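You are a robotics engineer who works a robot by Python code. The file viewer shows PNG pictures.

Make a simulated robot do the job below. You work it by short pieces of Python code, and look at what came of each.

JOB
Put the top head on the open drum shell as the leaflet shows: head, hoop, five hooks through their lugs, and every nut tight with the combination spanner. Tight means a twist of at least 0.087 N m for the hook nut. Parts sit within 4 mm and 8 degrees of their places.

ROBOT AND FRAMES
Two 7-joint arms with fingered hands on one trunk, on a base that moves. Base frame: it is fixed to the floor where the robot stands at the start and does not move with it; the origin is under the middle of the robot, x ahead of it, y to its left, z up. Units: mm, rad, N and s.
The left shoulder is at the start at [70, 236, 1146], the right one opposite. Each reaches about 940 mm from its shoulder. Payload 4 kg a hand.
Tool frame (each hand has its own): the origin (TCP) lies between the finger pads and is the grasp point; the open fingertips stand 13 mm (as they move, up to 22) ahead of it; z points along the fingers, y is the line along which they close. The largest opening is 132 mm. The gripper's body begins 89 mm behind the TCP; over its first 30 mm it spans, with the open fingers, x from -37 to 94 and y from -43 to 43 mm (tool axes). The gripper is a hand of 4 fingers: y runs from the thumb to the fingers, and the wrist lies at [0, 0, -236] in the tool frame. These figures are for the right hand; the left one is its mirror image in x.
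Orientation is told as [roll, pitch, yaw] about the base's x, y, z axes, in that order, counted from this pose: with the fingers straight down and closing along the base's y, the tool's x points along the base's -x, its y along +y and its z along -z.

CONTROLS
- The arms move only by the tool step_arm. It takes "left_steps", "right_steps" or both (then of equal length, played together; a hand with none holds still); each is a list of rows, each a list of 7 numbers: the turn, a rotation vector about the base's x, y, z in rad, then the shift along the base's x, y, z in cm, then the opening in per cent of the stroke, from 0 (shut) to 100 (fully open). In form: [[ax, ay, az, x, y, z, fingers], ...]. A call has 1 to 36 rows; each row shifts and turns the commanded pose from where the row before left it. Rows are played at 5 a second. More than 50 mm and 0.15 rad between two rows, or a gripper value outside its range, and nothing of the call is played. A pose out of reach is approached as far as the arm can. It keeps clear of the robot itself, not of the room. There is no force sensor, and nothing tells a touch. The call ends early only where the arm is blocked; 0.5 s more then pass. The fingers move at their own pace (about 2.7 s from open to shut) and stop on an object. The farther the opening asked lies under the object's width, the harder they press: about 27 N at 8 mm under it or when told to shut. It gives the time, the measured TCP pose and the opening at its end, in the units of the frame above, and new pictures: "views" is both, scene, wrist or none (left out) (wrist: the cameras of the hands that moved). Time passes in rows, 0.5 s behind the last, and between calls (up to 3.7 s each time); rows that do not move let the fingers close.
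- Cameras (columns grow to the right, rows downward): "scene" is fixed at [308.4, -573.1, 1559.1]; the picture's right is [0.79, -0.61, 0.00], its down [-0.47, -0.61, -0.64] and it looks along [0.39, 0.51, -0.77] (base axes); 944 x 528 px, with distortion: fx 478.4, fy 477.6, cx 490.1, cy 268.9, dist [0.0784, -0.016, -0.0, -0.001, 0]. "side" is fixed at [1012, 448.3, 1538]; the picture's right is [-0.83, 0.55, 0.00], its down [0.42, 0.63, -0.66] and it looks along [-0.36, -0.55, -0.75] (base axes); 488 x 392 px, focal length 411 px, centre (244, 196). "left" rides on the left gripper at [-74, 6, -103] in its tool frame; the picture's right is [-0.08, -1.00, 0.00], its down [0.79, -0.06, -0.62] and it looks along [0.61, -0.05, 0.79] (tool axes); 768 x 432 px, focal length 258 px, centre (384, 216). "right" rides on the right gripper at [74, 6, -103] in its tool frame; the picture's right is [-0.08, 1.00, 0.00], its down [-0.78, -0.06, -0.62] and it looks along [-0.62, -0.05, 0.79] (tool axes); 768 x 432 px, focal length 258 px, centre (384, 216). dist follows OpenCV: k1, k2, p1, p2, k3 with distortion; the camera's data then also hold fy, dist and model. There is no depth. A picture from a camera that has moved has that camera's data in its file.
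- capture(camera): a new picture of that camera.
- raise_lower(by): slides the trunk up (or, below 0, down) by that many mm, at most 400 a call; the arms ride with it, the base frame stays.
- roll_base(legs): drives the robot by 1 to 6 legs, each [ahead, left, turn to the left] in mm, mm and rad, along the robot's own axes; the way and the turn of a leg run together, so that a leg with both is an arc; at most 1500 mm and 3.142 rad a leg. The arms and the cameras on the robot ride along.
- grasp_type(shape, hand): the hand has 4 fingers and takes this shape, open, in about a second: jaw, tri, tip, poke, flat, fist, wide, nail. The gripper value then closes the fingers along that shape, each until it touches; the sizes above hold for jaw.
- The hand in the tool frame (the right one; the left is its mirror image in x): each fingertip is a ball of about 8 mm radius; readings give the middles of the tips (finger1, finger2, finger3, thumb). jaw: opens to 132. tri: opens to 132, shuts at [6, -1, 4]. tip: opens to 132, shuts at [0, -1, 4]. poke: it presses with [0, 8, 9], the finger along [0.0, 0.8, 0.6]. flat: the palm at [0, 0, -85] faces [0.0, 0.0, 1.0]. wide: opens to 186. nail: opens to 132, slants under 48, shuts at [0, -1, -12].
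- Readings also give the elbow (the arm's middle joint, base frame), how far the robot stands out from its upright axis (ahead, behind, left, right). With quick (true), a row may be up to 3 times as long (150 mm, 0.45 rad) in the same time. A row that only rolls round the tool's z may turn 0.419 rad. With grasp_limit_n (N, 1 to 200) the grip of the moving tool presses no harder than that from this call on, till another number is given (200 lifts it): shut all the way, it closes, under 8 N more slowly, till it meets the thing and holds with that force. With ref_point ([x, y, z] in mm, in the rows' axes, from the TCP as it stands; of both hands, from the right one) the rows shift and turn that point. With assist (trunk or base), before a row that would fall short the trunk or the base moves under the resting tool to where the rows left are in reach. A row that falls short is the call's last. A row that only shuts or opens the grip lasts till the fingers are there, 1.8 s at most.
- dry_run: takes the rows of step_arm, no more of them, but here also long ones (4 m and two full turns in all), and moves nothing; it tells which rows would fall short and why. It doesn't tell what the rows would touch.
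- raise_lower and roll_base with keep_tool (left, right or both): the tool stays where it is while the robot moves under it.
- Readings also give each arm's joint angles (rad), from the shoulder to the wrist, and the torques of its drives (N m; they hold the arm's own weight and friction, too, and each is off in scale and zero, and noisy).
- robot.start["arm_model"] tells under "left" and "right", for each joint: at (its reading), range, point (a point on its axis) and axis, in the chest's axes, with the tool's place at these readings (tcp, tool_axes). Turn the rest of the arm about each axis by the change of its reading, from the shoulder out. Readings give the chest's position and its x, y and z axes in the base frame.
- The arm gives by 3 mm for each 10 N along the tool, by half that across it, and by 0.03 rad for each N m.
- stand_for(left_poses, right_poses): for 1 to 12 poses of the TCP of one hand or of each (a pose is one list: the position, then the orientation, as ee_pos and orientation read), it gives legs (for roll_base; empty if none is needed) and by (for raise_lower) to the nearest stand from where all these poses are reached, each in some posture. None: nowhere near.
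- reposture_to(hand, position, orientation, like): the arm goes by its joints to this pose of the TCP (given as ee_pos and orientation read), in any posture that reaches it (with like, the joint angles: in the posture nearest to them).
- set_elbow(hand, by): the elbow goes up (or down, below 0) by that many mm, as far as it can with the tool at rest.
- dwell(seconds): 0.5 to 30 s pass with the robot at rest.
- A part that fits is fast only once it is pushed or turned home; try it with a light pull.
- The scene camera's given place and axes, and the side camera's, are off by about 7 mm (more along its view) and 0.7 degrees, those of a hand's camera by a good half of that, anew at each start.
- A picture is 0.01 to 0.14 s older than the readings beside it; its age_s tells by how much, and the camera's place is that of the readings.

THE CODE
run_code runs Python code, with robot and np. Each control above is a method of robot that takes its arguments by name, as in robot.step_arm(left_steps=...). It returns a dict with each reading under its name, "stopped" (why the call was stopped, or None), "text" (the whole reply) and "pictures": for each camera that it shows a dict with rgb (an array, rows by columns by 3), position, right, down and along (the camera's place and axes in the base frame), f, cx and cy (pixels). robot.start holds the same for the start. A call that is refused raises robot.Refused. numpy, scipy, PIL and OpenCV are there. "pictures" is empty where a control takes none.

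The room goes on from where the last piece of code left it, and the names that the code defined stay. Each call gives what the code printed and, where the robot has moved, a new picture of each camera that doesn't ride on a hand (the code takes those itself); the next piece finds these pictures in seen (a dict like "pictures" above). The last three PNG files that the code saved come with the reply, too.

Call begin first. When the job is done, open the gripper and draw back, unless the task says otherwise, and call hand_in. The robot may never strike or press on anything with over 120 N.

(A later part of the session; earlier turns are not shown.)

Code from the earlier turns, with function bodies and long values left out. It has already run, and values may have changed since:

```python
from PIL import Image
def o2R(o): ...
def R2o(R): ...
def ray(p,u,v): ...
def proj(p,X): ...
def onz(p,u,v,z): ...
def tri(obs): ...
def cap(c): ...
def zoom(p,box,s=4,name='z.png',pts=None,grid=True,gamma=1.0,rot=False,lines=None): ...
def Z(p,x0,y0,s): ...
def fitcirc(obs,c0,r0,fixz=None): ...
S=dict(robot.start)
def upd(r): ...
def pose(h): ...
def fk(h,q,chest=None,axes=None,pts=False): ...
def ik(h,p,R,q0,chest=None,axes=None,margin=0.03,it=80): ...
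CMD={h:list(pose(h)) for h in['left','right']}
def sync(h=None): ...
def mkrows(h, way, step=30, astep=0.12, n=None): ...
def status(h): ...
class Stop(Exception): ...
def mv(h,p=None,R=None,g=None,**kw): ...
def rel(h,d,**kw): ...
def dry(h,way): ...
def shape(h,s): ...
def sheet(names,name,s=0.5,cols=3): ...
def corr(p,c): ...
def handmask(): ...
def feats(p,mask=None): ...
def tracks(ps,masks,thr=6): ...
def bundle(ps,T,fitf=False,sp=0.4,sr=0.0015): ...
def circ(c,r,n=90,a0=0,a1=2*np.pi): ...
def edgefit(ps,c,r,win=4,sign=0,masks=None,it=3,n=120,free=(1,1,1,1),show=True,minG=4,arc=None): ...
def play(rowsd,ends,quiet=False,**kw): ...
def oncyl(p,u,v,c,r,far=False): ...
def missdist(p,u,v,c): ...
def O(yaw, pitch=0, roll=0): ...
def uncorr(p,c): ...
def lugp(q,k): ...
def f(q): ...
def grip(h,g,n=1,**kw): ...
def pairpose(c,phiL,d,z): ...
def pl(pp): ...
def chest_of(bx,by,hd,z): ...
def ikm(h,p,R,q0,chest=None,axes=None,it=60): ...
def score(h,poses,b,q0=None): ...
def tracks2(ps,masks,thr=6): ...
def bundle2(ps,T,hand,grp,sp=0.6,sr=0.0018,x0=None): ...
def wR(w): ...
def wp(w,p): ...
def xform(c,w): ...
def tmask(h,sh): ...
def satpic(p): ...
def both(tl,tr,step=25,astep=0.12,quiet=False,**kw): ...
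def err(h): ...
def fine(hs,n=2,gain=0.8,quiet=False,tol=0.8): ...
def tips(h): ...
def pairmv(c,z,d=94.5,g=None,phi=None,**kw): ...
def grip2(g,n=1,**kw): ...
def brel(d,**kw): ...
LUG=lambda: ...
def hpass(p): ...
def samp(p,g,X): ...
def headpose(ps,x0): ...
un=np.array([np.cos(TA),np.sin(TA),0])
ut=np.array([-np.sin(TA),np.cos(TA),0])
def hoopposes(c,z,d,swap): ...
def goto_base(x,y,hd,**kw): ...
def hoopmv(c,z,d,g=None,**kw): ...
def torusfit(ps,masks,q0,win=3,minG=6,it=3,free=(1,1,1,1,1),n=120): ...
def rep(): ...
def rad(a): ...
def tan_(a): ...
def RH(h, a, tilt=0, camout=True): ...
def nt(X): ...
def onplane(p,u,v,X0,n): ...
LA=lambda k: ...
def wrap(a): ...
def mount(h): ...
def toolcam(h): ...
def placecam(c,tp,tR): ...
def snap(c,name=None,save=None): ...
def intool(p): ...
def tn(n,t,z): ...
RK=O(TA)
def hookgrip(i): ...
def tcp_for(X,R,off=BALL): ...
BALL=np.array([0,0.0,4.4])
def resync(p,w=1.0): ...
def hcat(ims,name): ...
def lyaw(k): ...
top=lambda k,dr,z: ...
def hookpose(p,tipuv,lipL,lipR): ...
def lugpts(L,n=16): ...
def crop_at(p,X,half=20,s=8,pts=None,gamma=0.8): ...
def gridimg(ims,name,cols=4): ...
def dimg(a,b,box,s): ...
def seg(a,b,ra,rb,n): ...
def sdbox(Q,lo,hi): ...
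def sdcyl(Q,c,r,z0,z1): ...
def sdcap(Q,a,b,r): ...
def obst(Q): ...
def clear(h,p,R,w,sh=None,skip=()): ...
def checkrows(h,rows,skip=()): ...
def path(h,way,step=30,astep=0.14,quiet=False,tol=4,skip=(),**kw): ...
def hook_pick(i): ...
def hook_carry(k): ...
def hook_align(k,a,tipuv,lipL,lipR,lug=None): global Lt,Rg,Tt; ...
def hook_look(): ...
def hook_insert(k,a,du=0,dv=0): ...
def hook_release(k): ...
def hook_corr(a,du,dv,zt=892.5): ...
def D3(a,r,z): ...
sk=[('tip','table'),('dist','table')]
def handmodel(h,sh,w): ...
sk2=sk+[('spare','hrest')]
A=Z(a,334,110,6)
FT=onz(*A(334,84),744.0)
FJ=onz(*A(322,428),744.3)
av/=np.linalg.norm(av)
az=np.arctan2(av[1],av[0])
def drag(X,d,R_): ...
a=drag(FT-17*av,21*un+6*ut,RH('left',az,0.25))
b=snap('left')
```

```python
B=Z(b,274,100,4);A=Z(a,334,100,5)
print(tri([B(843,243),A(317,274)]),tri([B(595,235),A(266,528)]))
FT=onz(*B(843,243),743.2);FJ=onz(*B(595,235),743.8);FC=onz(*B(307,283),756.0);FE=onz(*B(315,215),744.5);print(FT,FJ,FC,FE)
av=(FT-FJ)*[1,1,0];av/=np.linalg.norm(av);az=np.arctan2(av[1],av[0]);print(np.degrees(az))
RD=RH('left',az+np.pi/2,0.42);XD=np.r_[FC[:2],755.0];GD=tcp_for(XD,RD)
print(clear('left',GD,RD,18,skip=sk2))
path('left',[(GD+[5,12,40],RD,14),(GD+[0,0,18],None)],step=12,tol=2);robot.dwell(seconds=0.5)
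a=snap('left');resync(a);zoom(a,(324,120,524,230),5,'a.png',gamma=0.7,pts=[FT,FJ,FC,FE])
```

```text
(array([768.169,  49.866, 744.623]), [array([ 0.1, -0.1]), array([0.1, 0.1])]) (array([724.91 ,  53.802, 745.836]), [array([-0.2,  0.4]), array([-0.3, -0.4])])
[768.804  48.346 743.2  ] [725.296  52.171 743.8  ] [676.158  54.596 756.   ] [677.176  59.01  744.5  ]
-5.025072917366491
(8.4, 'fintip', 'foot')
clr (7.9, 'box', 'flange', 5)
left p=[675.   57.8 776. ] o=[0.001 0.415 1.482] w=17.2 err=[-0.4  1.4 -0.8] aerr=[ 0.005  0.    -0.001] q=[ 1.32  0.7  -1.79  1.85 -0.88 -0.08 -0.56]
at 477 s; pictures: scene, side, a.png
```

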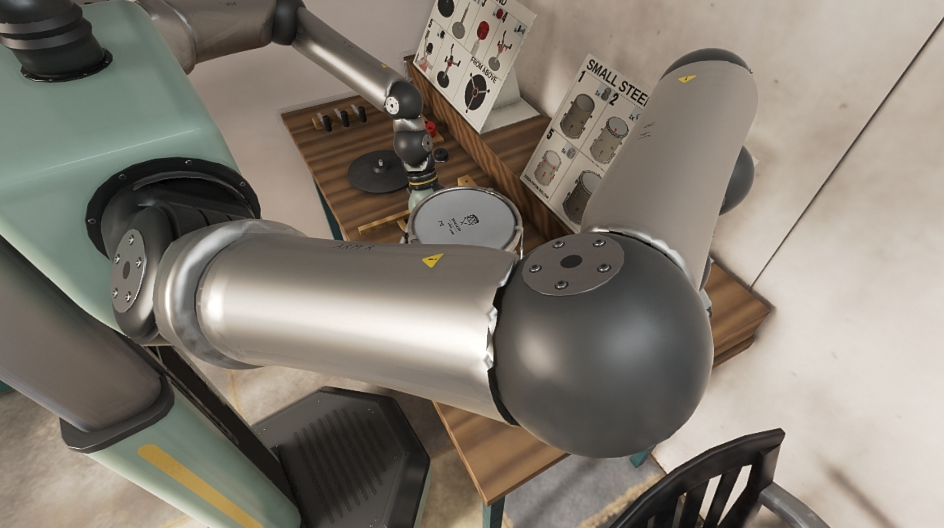

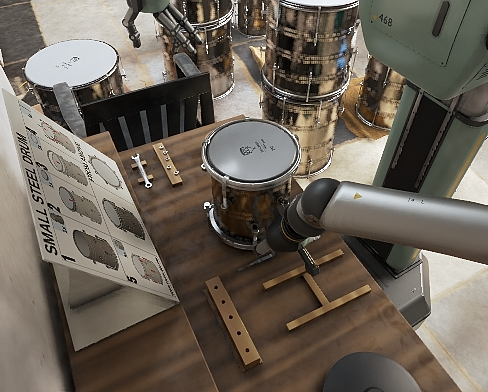

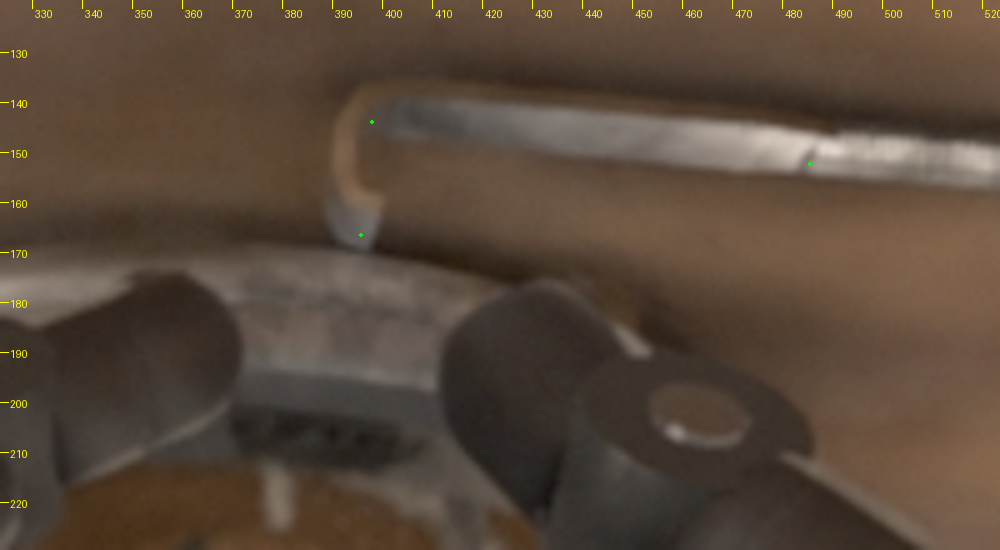

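```python
GD=tcp_for(np.array([675.5,57.5,755.5]),RD)
mv('left',GD,RD,step=5,tol=1,skip=sk2,quiet=True);a=snap('left');im1=zoom(a,(334,140,534,230),4,None,gamma=0.7)
grip('left',0,3,grasp_limit_n=4);print(S['left_grip_width'],S['left_fingertips'])
rel('left',[-30,5,0.5],step=5,tol=1,skip=sk2);a=snap('left');im2=zoom(a,(334,140,534,230),4,None,gamma=0.7)
gridimg([im1,im2],'a.png',1)
```

```text
0.0 [[-22.8, 89.2, -1.9], [0.3, 9.0, 5.2], [22.8, 89.9, -1.8], [-0.7, -10.6, 3.7]]
clr (10.9, 'thumbtip', 'foot', 2)
left p=[645.2  62.9 761.6] o=[-0.001  0.415  1.482] w=0.0 err=[ 0.4 -1.4  1.8] aerr=[ 0.005 -0.001 -0.001] q=[ 1.27  0.73 -1.81  1.92 -0.85 -0.15 -0.56]
at 481 s; pictures: scene, side, a.png
```

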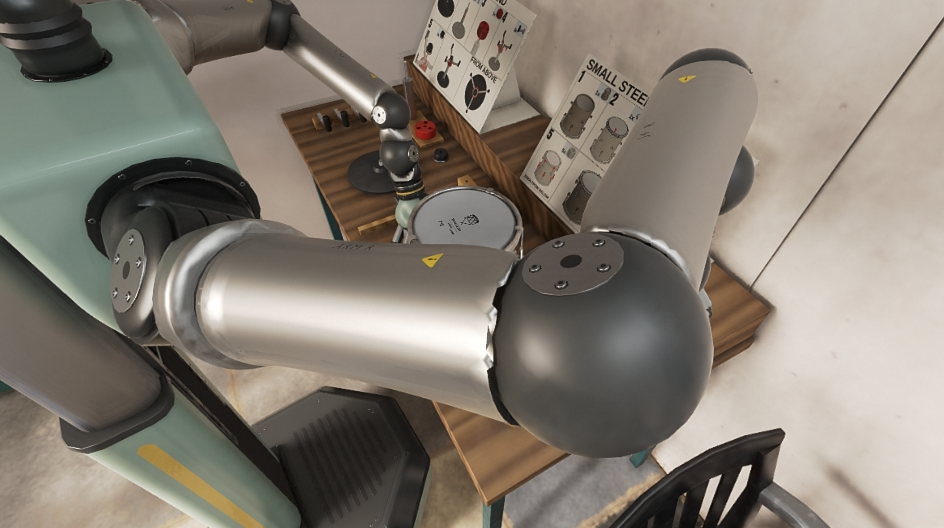

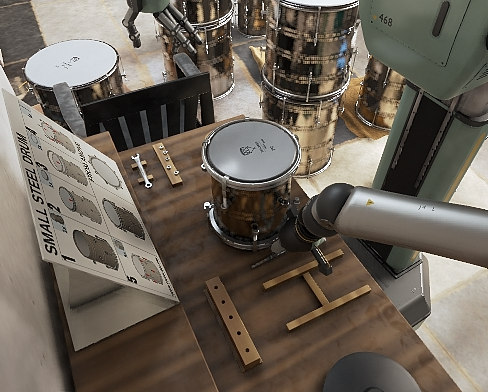

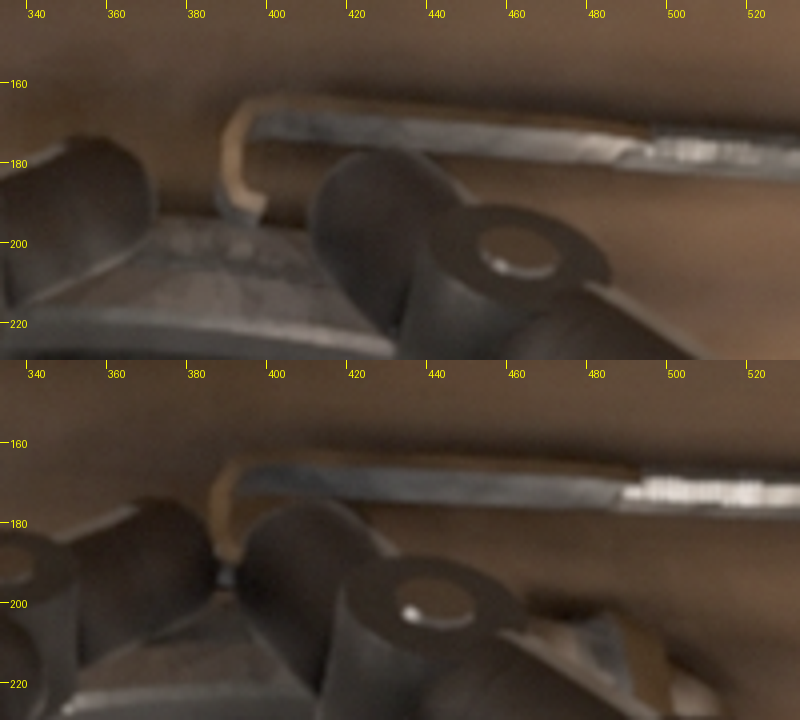

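```python
R1=RH('left',1.3,0.42);R2=RH('left',1.15,0.42)
path('left',[(tcp_for(np.array([605,69,756.]),R1),R1),(tcp_for(np.array([550,98,756.]),R2),R2)],step=7,tol=1,skip=sk2)
a=snap('left');im1=zoom(a,(334,130,574,230),4,None,gamma=0.7)
grip('left',14,3);rel('left',[0,0,25],step=8,skip=sk2,quiet=True);b=snap('left');im2=zoom(b,(334,100,574,200),4,None,gamma=0.7)
gridimg([im1,im2],'a.png',1)
```

```text
clr (12.4, 'thumbtip', 'foot', 0)
left p=[549.5  98.8 759.3] o=[-0.003  0.419  1.154] w=0.0 err=[-0.4 -1.1 -0.5] aerr=[-0.    -0.003  0.005] q=[ 1.27  0.84 -1.9   2.11 -0.87 -0.16 -0.83]
at 488 s; pictures: scene, side, a.png
```

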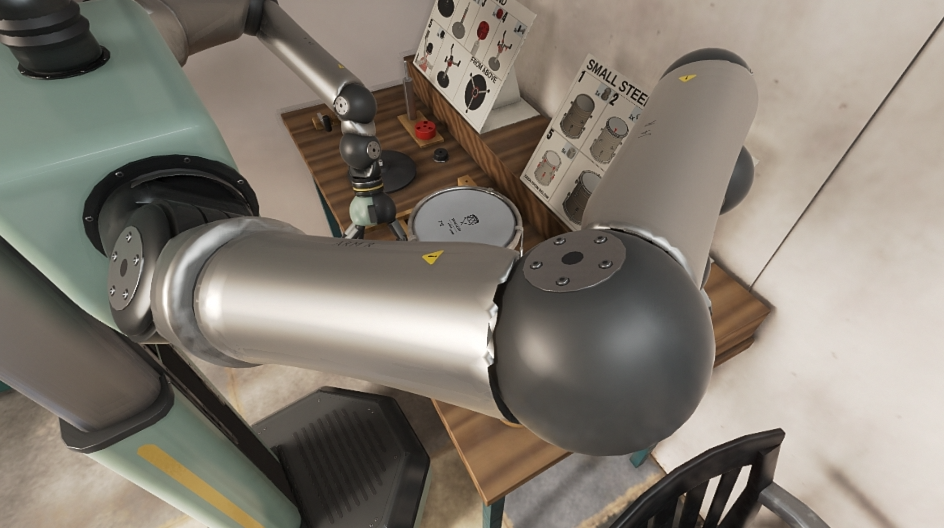

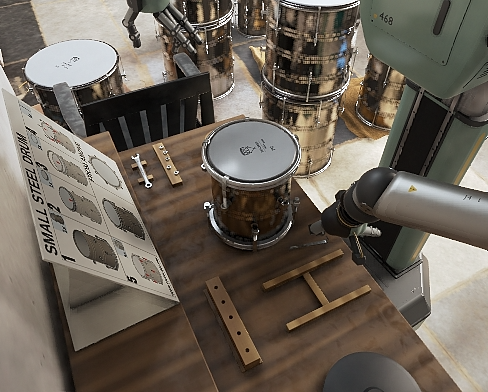

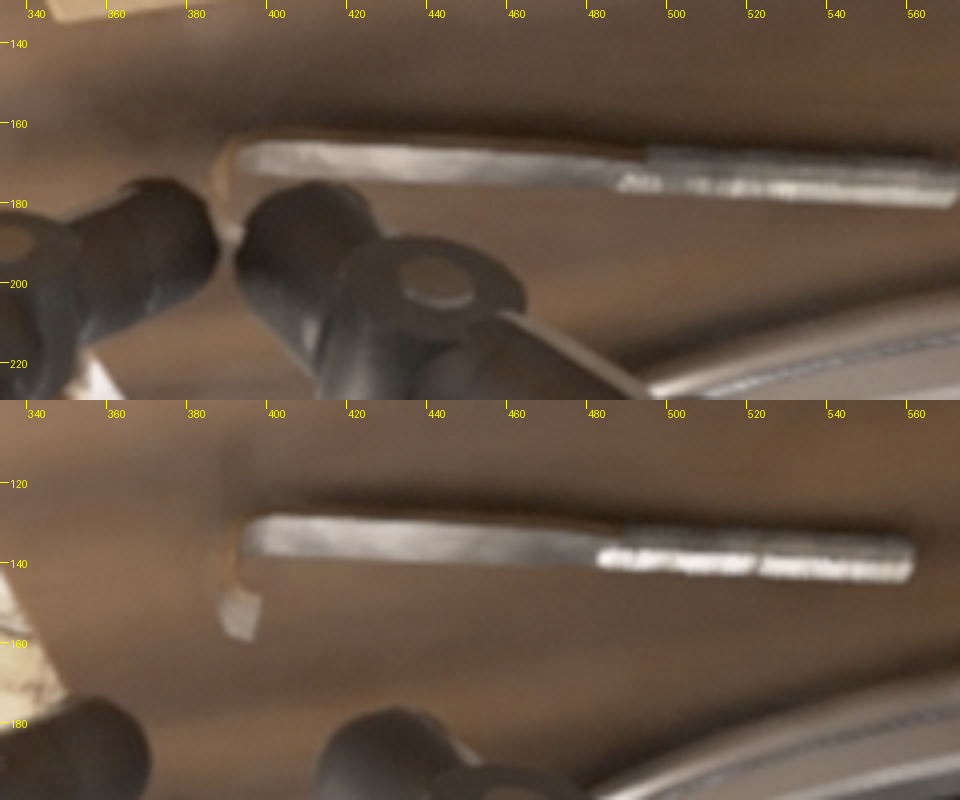

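```python
B=Z(b,334,100,4);FT=onz(*B(910,157),743.2);FJ=onz(*B(610,148),743.8);FC=onz(*B(240,217),757.5);FE=onz(*B(255,135),744.5);print(FT,FJ,FC,FE)
av=(FT-FE)*[1,1,0];av/=np.linalg.norm(av);az=np.arctan2(av[1],av[0]);print(np.degrees(az),nt(FC))
NOSQ=False
XP=np.r_[FE[:2]-0.5*av[:2],751.0]
for tl in[0.6,0.75,0.9,1.0]:
    R_=RH('left',az+np.pi,tl);print(tl,clear('left',tcp_for(XP,R_),R_,17,skip=sk),clear('left',tcp_for(XP,R_),R_,6,skip=sk))
RP=RH('left',az+np.pi,0.9);GP=tcp_for(XP,RP)
for b_ in[(216,12,-0.043,1230),(100,12,-0.043,1230),(60,12,-0.043,1230),(100,12,-0.043,1320)]:
    print(b_,score('left',[(GP,RP),(GP+[30,0,130],RH('left',az+np.pi,0.4)),(top(4,13,1082),O(lyaw(4))),(top(4,0,980),O(lyaw(4))),(hookgrip(3),RK)],b_,np.array(S['left_joint angles'])))
print(S['chest position'])
```

```text
[636.355  65.091 743.2  ] [597.502  80.487 743.8  ] [549.953  97.986 757.5  ] [552.283  98.866 744.5  ]
-21.887279444767557 [530.899 173.769 757.5  ]
0.6 (-2.9, 'thumbdist', 'hrest') (-0.3, 'thumbdist', 'hrest')
0.75 (-4.6, 'thumbdist', 'hrest') (-1.8, 'thumbdist', 'hrest')
0.9 (-6.5, 'thumbdist', 'hrest') (-3.2, 'thumbdist', 'hrest')
1.0 (-7.7, 'thumbdist', 'hrest') (-4.2, 'thumb', 'hrest')
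(216, 12, -0.043, 1230) [(np.float64(0.25), 4), (np.float64(-0.06), 4), (np.float64(-0.83), 6), (np.float64(-0.57), 6), (np.float64(-0.88), 7)]
(100, 12, -0.043, 1230) [(np.float64(0.38), 4), (np.float64(0.27), 4), (np.float64(0.35), 5), (np.float64(0.37), 3), (np.float64(-0.18), 3)]
(60, 12, -0.043, 1230) [(np.float64(0.44), 4), (np.float64(0.34), 5), (np.float64(0.33), 5), (np.float64(0.35), 3), (-1, 3)]
(100, 12, -0.043, 1320) [(np.float64(0.67), 4), (np.float64(0.31), 5), (np.float64(0.36), 5), (np.float64(0.38), 3), (np.float64(-0.59), 3)]
[219.8, 10.9, 1238.8]
at 488 s; pictures: none, as the robot has not moved
```

```python
resync(b);NOSQ=True
mv('left',tcp_for(np.array([550.3,98.4,755.8]),R2),R2,step=6,tol=1,skip=sk2,quiet=True)
grip('left',0,3,grasp_limit_n=4)
path('left',[(CMD['left'][0]-5*un-12*ut,None)],step=4,tol=1,skip=sk2,quiet=True)
grip('left',14,3);rel('left',[0,0,25],step=8,skip=sk2,quiet=True);b=snap('left');zoom(b,(334,90,574,190),4,'a.png',gamma=0.7)
mv('left',[620,180,1020],O(2.0),quiet=True)
NOSQ=False
goto_base(100,12,-0.043)
```

```text
base None [97.7, 13.2, -0.044] [[503.3, 179.8, 1018.9], [571.0, -420.7, 1040.2]]
at 499 s; pictures: scene, side, a.png
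```

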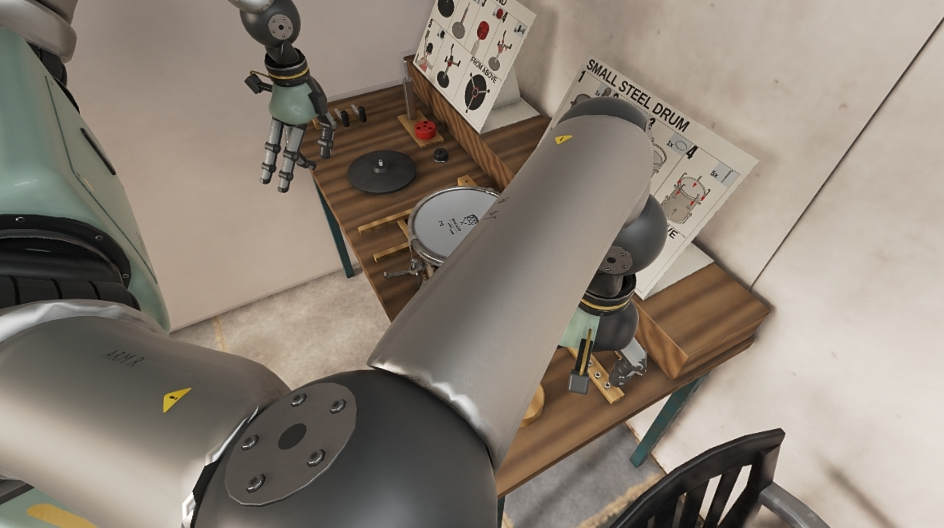

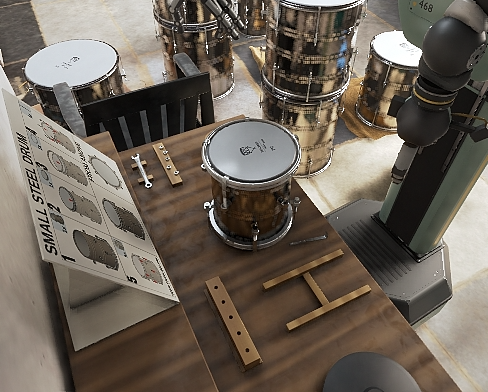

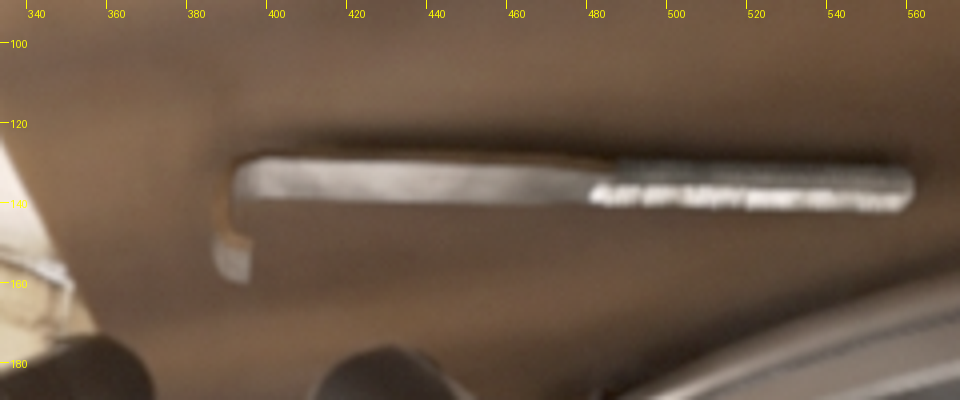

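```python
B=Z(b,334,90,4);FT=onz(*B(910,187),743.2);FC=onz(*B(233,258),757.5);FE=onz(*B(247,175),744.5)
av=(FT-FE)*[1,1,0];av/=np.linalg.norm(av);az=np.arctan2(av[1],av[0]);print(FT,FC,FE,np.degrees(az),nt(FC))
XP=np.r_[(FE[:2]+FC[:2])/2-0.3*av[:2],751.2]
RP=RH('left',az+np.pi,0.75);GP=tcp_for(XP,RP)
print(clear('left',GP,RP,17,skip=sk),clear('left',GP,RP,6,skip=sk))
path('left',[([520,130,900],RH('left',az+np.pi,0.4),13),(GP+[0,0,60],RP),(GP+[0,0,20],None)],step=20);robot.dwell(seconds=0.5)
a=snap('left');resync(a);zoom(a,(334,110,454,220),6,'a.png',gamma=0.7,pts=[FT,FC,FE,XP])
```

```text
[629.294  56.158 743.2  ] [541.61   87.782 757.5  ] [543.922  89.074 744.5  ] -21.08468828143532 [524.062 162.502 757.5  ]
(5.0, 'thumbdist', 'hrest') (8.0, 'thumb', 'hrest')
left p=[540.7  89.5 775.4] o=[0.    0.745 2.774] w=15.6 err=[1.2 0.8 1.1] aerr=[0.002 0.005 0.   ] q=[ 1.46  0.59 -2.53  2.23  0.25 -1.16  0.27]
at 503 s; pictures: scene, side, a.png
```

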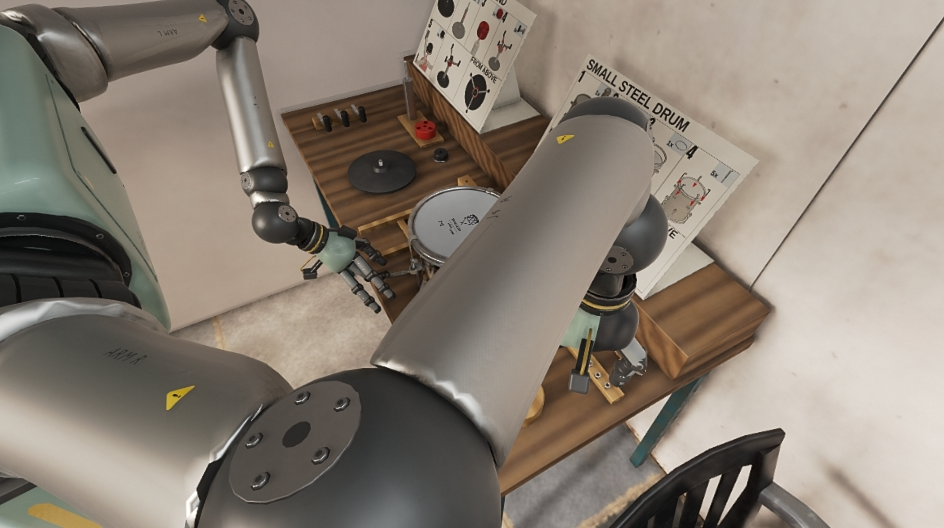

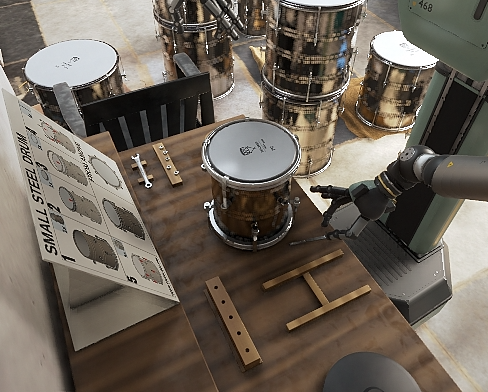

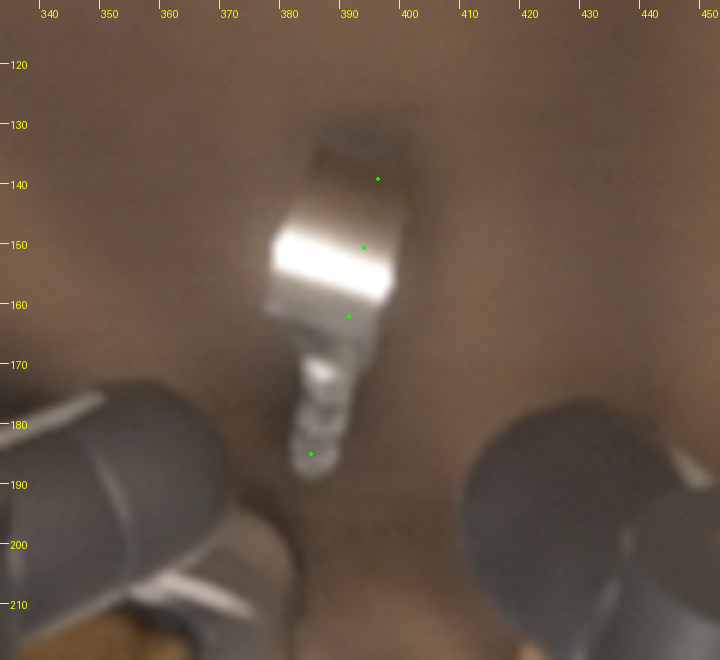

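```python
XP=np.r_[FE[:2]-2.0*av[:2],751.0]+2.6*RP[:,1];GP=tcp_for(XP,RP)
mv('left',GP+[0,0,8],RP,step=6,skip=sk2,quiet=True,tol=1);a=snap('left');resync(a,0.5)
mv('left',GP,RP,step=4,skip=sk2+[('spare','table')],tol=1);a=snap('left');im1=zoom(a,(354,150,434,240),5,None,gamma=0.7,pts=[a['tp']+a['tR']@BALL])
grip('left',0,3,grasp_limit_n=5);print(S['left_grip_width'],S['left_fingertips']);a=snap('left');im2=zoom(a,(354,150,434,240),5,None,gamma=0.7)
rel('left',[0,0,25]+5*av,step=5,skip=sk2+[('spare','table')],tol=1);a=snap('left');im3=zoom(a,(354,150,434,240),5,None,gamma=0.7)
hcat([im1,im2,im3],'a.png')
```

```text
clr (6.1, 'thumbdist', 'hrest', 2)
left p=[538.6  87.3 756.7] o=[0.005 0.753 2.777] w=15.6 err=[ 0.5 -0.3  2.6] aerr=[-0.004 -0.001 -0.   ] q=[ 1.31  0.64 -2.46  2.18  0.43 -1.14  0.02]
0.2 [[-23.0, 102.0, -12.7], [-0.1, 6.4, 6.4], [22.8, 101.5, -12.1], [0.1, -9.4, 3.5]]
clr (13.3, 'thumb', 'hrest', 0)
left p=[543.3  87.3 778.3] o=[0.005 0.753 2.779] w=0.2 err=[ 0.5  1.5 -0.8] aerr=[-0.004 -0.001  0.002] q=[ 1.18  0.79 -2.22  2.24  0.3  -1.14 -0.09]
at 509 s; pictures: scene, side, a.png
```

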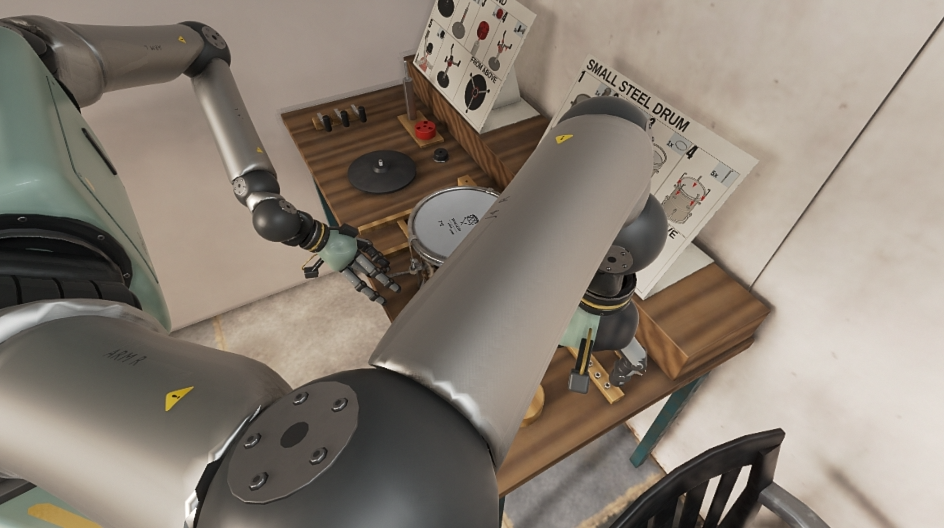

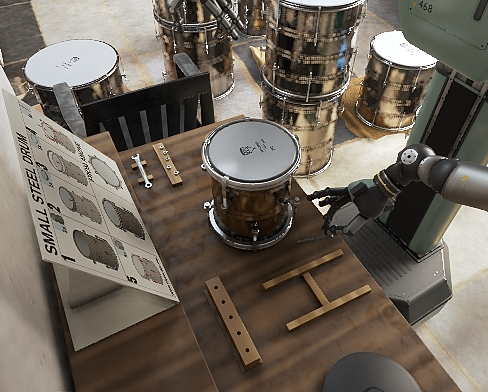

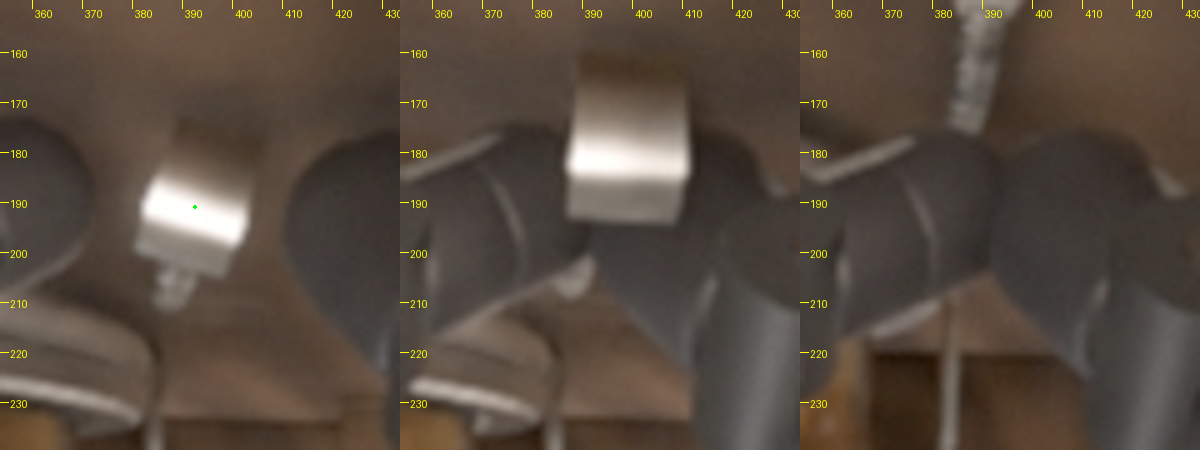

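```python
path('left',[(CMD['left'][0]+[0,0,20],None,30),([560,100,810],RH('left',2.0,0.3)),([555,105,795],RH('left',1.2,0.35))],step=15,quiet=True);robot.dwell(seconds=0.5)
b=snap('left');resync(b);zoom(b,(284,90,534,210),4,'a.png',gamma=0.7,pts=[tn(493,t_,740.2) for t_ in range(120,220,10)])
```

```text
at 513 s; pictures: scene, side, a.png
```

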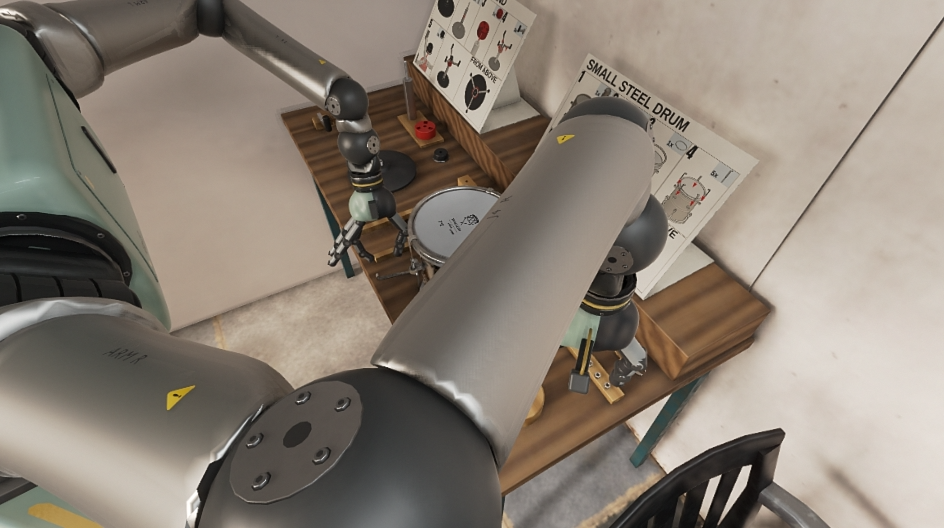

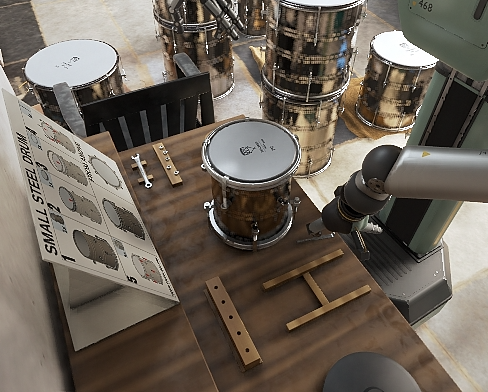

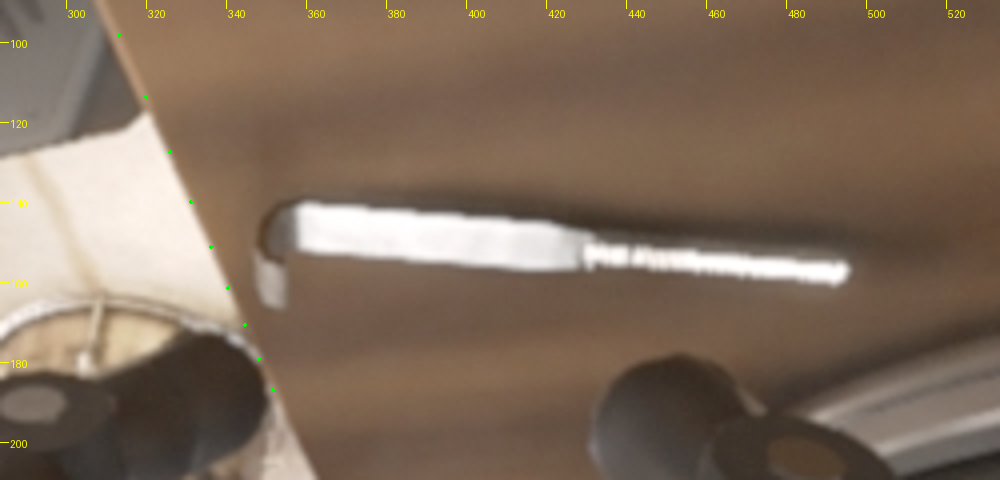

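```python
B=Z(b,284,90,4);FT=onz(*B(848,268),743.2);FC=onz(*B(270,282),757.5);FE=onz(*B(297,225),744.0)
av=(FT-FE)*[1,1,0];av/=np.linalg.norm(av);az=np.arctan2(av[1],av[0]);print(FT,FC,FE,np.degrees(az),nt(FC),nt(FE))
NOSQ=True
R2=RH('left',az+np.pi/2,0.35);X0=np.r_[FC[:2],755.8]
path('left',[(tcp_for(X0,R2)+[0,0,20],R2,14)],step=12,tol=1,skip=sk2,quiet=True);a=snap('left');resync(a);im0=zoom(a,(334,120,534,220),4,None,gamma=0.7,pts=[FC,FE])
mv('left',tcp_for(X0,R2),R2,step=6,tol=1,skip=sk2,quiet=True)
grip('left',0,3,grasp_limit_n=4)
d=(nt(FC)[0]-475.5)
rel('left',-d*un,step=4,tol=1,skip=sk2,quiet=True)
grip('left',14,3);rel('left',[0,0,22],step=8,skip=sk2,quiet=True);robot.dwell(seconds=0.5);b=snap('left');resync(b)
gridimg([im0,zoom(b,(344,100,584,200),4,None,gamma=0.7)],'a.png',1)
NOSQ=False
```

```text
[612.563  58.922 743.2  ] [525.711  95.5   757.5  ] [528.181  93.49  744.   ] -22.277375071660007 [507.241 167.925 757.5  ] [509.967 166.28  744.   ]
at 522 s; pictures: scene, side, a.png
```

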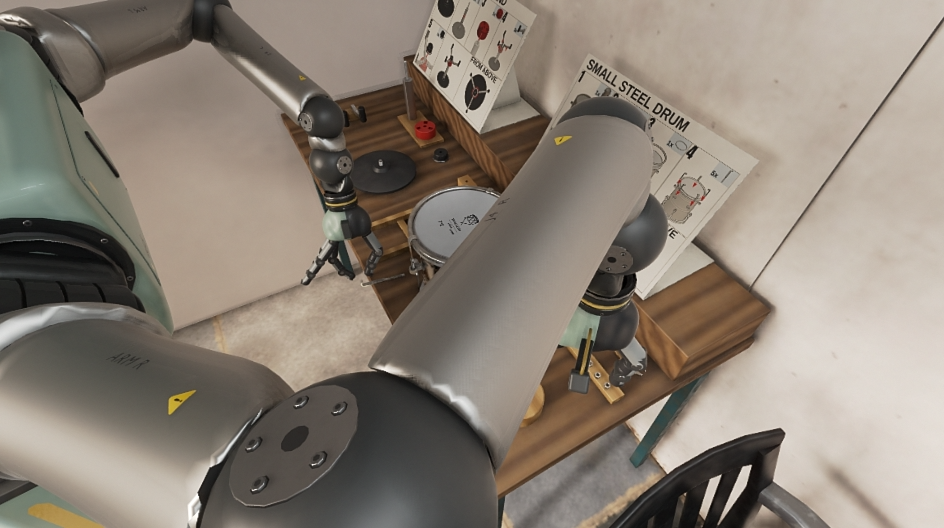

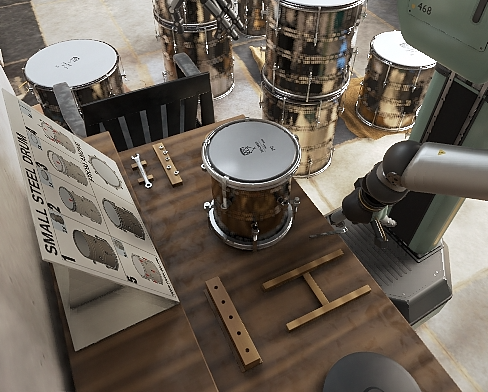

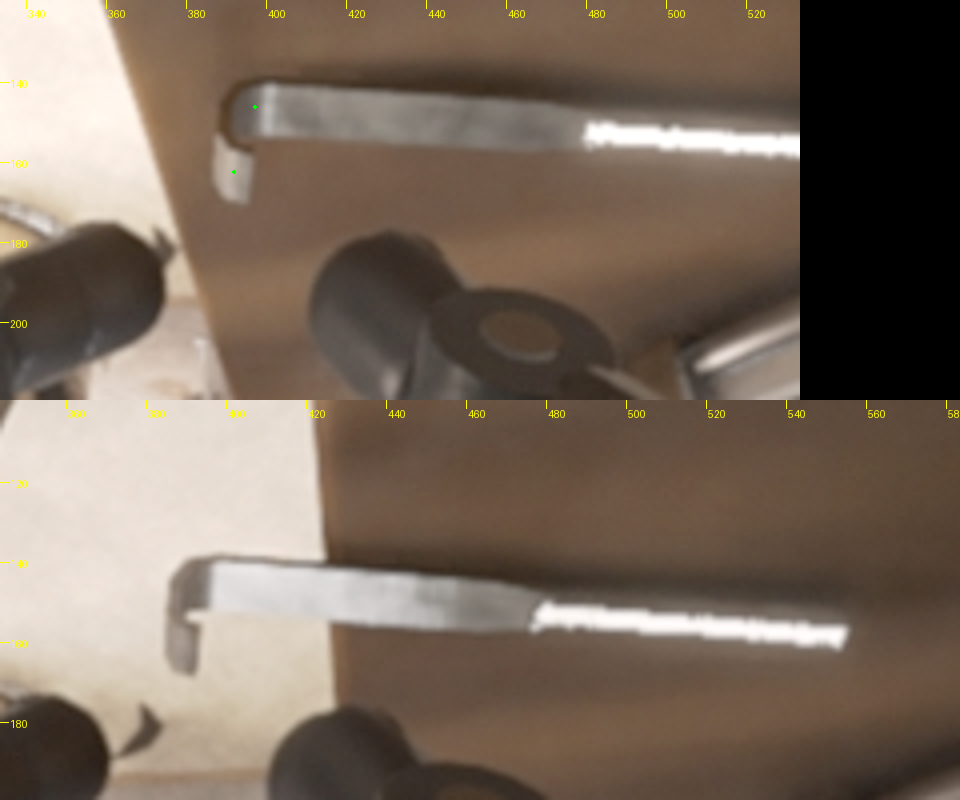

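```python
import time, inspect
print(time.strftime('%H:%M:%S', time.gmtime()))
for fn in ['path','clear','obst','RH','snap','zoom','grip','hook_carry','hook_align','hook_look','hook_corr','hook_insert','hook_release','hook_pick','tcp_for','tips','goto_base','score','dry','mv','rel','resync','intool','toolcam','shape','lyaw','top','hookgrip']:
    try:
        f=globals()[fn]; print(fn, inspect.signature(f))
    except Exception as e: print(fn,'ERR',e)
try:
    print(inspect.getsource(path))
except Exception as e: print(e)
status()
```

```text
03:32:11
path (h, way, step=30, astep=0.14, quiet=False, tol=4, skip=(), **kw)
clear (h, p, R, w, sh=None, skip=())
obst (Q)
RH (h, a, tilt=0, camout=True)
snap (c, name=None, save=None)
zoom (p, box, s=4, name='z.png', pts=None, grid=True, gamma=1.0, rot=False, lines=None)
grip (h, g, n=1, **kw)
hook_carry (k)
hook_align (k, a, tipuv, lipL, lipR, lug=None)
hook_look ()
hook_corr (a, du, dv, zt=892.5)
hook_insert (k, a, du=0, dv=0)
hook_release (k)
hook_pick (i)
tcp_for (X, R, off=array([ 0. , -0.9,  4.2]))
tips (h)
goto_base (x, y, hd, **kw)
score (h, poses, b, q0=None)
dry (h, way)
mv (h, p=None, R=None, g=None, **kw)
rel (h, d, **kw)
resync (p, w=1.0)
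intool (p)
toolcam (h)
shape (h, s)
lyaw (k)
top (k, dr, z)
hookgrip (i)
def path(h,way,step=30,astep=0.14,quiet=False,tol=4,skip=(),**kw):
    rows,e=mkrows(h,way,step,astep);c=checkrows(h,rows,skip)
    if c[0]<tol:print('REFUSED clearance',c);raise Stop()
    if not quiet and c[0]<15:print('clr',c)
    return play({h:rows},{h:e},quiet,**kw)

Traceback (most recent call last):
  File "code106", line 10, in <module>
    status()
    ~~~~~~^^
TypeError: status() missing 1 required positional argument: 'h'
at 522 s; pictures: none, as the robot has not moved
```

```python
b=snap('left');print(status('left'));print(status('right'))
print(b['tp'],R2o(b['tR']))
zoom(b,(344,100,584,200),4,'a.png',gamma=0.8)
Image.fromarray(b['rgb']).save('b.png')
sc=snap('scene');Image.fromarray(sc['rgb']).save('c.png')
```

```text
left p=[493.7 101.8 780.8] o=[-0.001  0.35   1.18 ] w=16.0 err=[-0.1 -0.2  0.6] aerr=[-0.001  0.     0.   ] q=[ 1.45  0.77 -1.94  2.04 -0.92 -0.05 -0.73]
right p=[ 571.1 -420.6 1040.3] o=[0.001 0.003 0.695] w=78.9 err=[0.1 0.1 0.1] aerr=[0. 0. 0.] q=[ 2.42  1.01 -2.36  1.8  -1.46  0.4  -0.1 ]
[493.803 102.017 780.17 ] [-0.001  0.349  1.18 ]
at 522 s; pictures: a.png, b.png, c.png
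```

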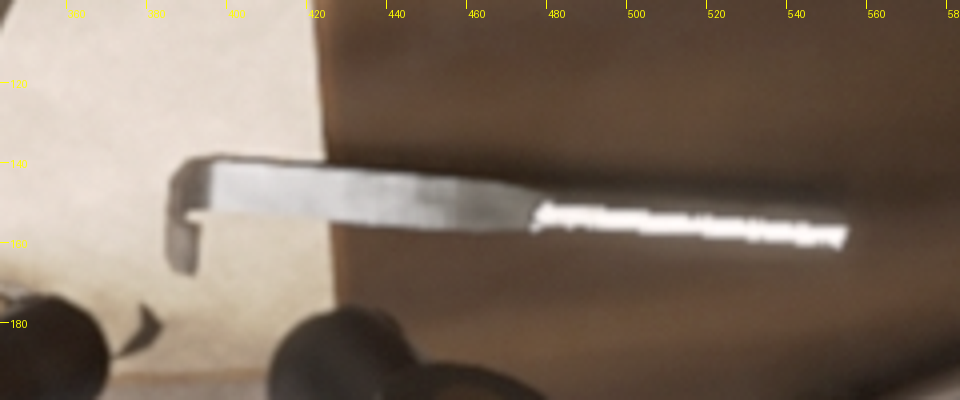

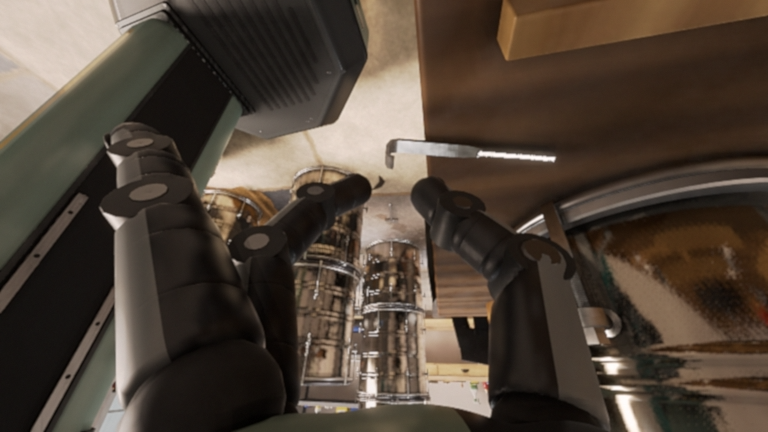

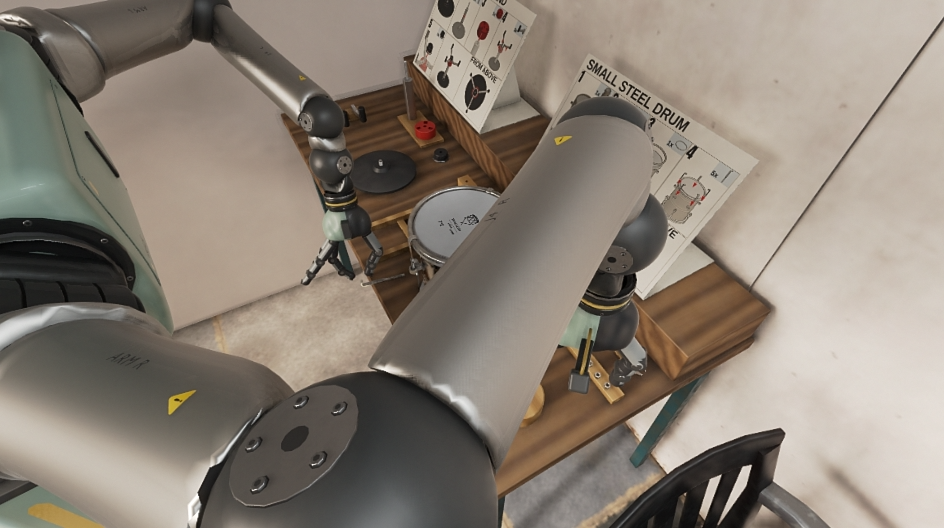

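```python
B=Z(b,344,100,4)
tipP=onz(*B(846,237),743.2);FE=onz(*B(210,186),744.2);mid=onz(*B(535,214),743.2);lip=onz(*B(182,245),757.5)
print(tipP,mid,FE,lip,np.linalg.norm(tipP-FE),nt(FE))
az=np.arctan2(*(tipP-FE)[[1,0]]);print(np.degrees(az),np.degrees(np.arctan2(*(tipP-mid)[[1,0]])))
e1=onz(*B(210,160),744.2);e2=onz(*B(210,211),744.2);print('strap w',np.linalg.norm(e1-e2))
print('edge',nt(onz(*B(318,10),740.2)),nt(onz(*B(332,290),740.2)))
ua=rad(az)
Pg=FE.copy();Pg[2]=743.2
def posesA(Pg):
    out=[]
    for t in(0.35,0.95,1.57):
        R=RH('left',az+np.pi,t);out.append((tcp_for(Pg,R),R))
    for ang in(0.4,0.8,1.2,1.57):
        R=RH('left',az+np.pi,1.57-ang);X=tipP-90*(np.cos(ang)*ua-np.sin(ang)*np.array([0,0,1]));out.append((tcp_for(X,R),R))
    return out
print(S['chest position'] if 'chest position' in S else [k for k in S])
for bb in[(97.7,13.2,-0.044,1239),(97.7,13.2,-0.044,1100),(0,13,-0.044,1100),(0,13,-0.044,1000),(-100,13,-0.044,1100),(-100,13,-0.044,1000),(0,-100,0,1100),(-100,-100,0,1000),(97.7,13.2,-0.044,950)]:
    print(bb,score('left',posesA(Pg),bb))
```

```text
[580.417  61.421 743.2  ] [537.562  79.465 743.2  ] [494.757  99.301 744.2  ] [491.855 102.611 757.5  ] 93.66714944720457 [476.06  167.369 744.2  ]
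-23.85511989844966 -22.83229616547077
strap w 9.415120853356648
edge [492.333 189.464 740.2  ] [491.957 138.303 740.2  ]
[103.9, 10.0, 1229.5]
(97.7, 13.2, -0.044, 1239) [(np.float64(0.34), 4), (np.float64(-0.07), 3), (np.float64(-0.43), 6), (np.float64(-0.01), 6), (np.float64(-0.27), 3), (np.float64(0.32), 4), (np.float64(0.37), 5)]
(97.7, 13.2, -0.044, 1100) [(np.float64(0.06), 4), (np.float64(-0.04), 4), (np.float64(-0.49), 6), (np.float64(-0.04), 4), (np.float64(-0.12), 4), (np.float64(0.16), 4), (np.float64(0.38), 5)]
(0, 13, -0.044, 1100) [(np.float64(0.36), 4), (np.float64(0.15), 4), (np.float64(0.35), 5), (np.float64(0.15), 4), (np.float64(0.17), 4), (np.float64(0.38), 5), (np.float64(0.35), 5)]
(0, 13, -0.044, 1000) [(np.float64(0.28), 4), (np.float64(-0.03), 4), (np.float64(0.17), 4), (np.float64(-0.06), 4), (np.float64(0.09), 4), (np.float64(0.39), 5), (np.float64(0.33), 5)]
(-100, 13, -0.044, 1100) [(np.float64(0.47), 5), (np.float64(0.4), 4), (np.float64(0.38), 5), (np.float64(0.39), 4), (np.float64(0.48), 4), (np.float64(0.37), 5), (np.float64(0.26), 5)]
(-100, 13, -0.044, 1000) [(np.float64(0.4), 5), (np.float64(0.26), 4), (np.float64(0.4), 5), (np.float64(0.22), 4), (np.float64(0.42), 5), (np.float64(0.39), 5), (np.float64(0.14), 3)]
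(0, -100, 0, 1100) [(np.float64(0.32), 4), (np.float64(0.16), 4), (np.float64(0.35), 5), (np.float64(0.16), 4), (np.float64(0.14), 4), (np.float64(0.34), 5), (np.float64(0.31), 5)]
(-100, -100, 0, 1000) [(np.float64(0.38), 5), (np.float64(0.28), 4), (np.float64(0.43), 4), (np.float64(0.25), 4), (np.float64(0.42), 4), (np.float64(0.37), 5), (np.float64(0.17), 3)]
(97.7, 13.2, -0.044, 950) [(np.float64(-0.04), 4), (np.float64(-0.34), 4), (np.float64(-0.34), 6), (np.float64(-0.37), 4), (np.float64(-0.22), 4), (np.float64(-0.65), 6), (np.float64(-0.79), 6)]
at 522 s; pictures: none, as the robot has not moved
```

```python
rel('left',[0,0,120],step=30,quiet=True)
print({k:S[k] for k in S if 'stands' in k or 'trunk' in k})
sd=snap('side');zoom(sd,(0,0,488,392),2,'a.png',grid=False)
a=snap('left');Image.fromarray(a['rgb']).save('b.png')
```

```text
{'trunk travel left (down, up)': [-708.0, 232.0], 'stands out': [551.0, 288.0, 546.0, 602.0]}
at 523 s; pictures: scene, side, a.png, b.png
```

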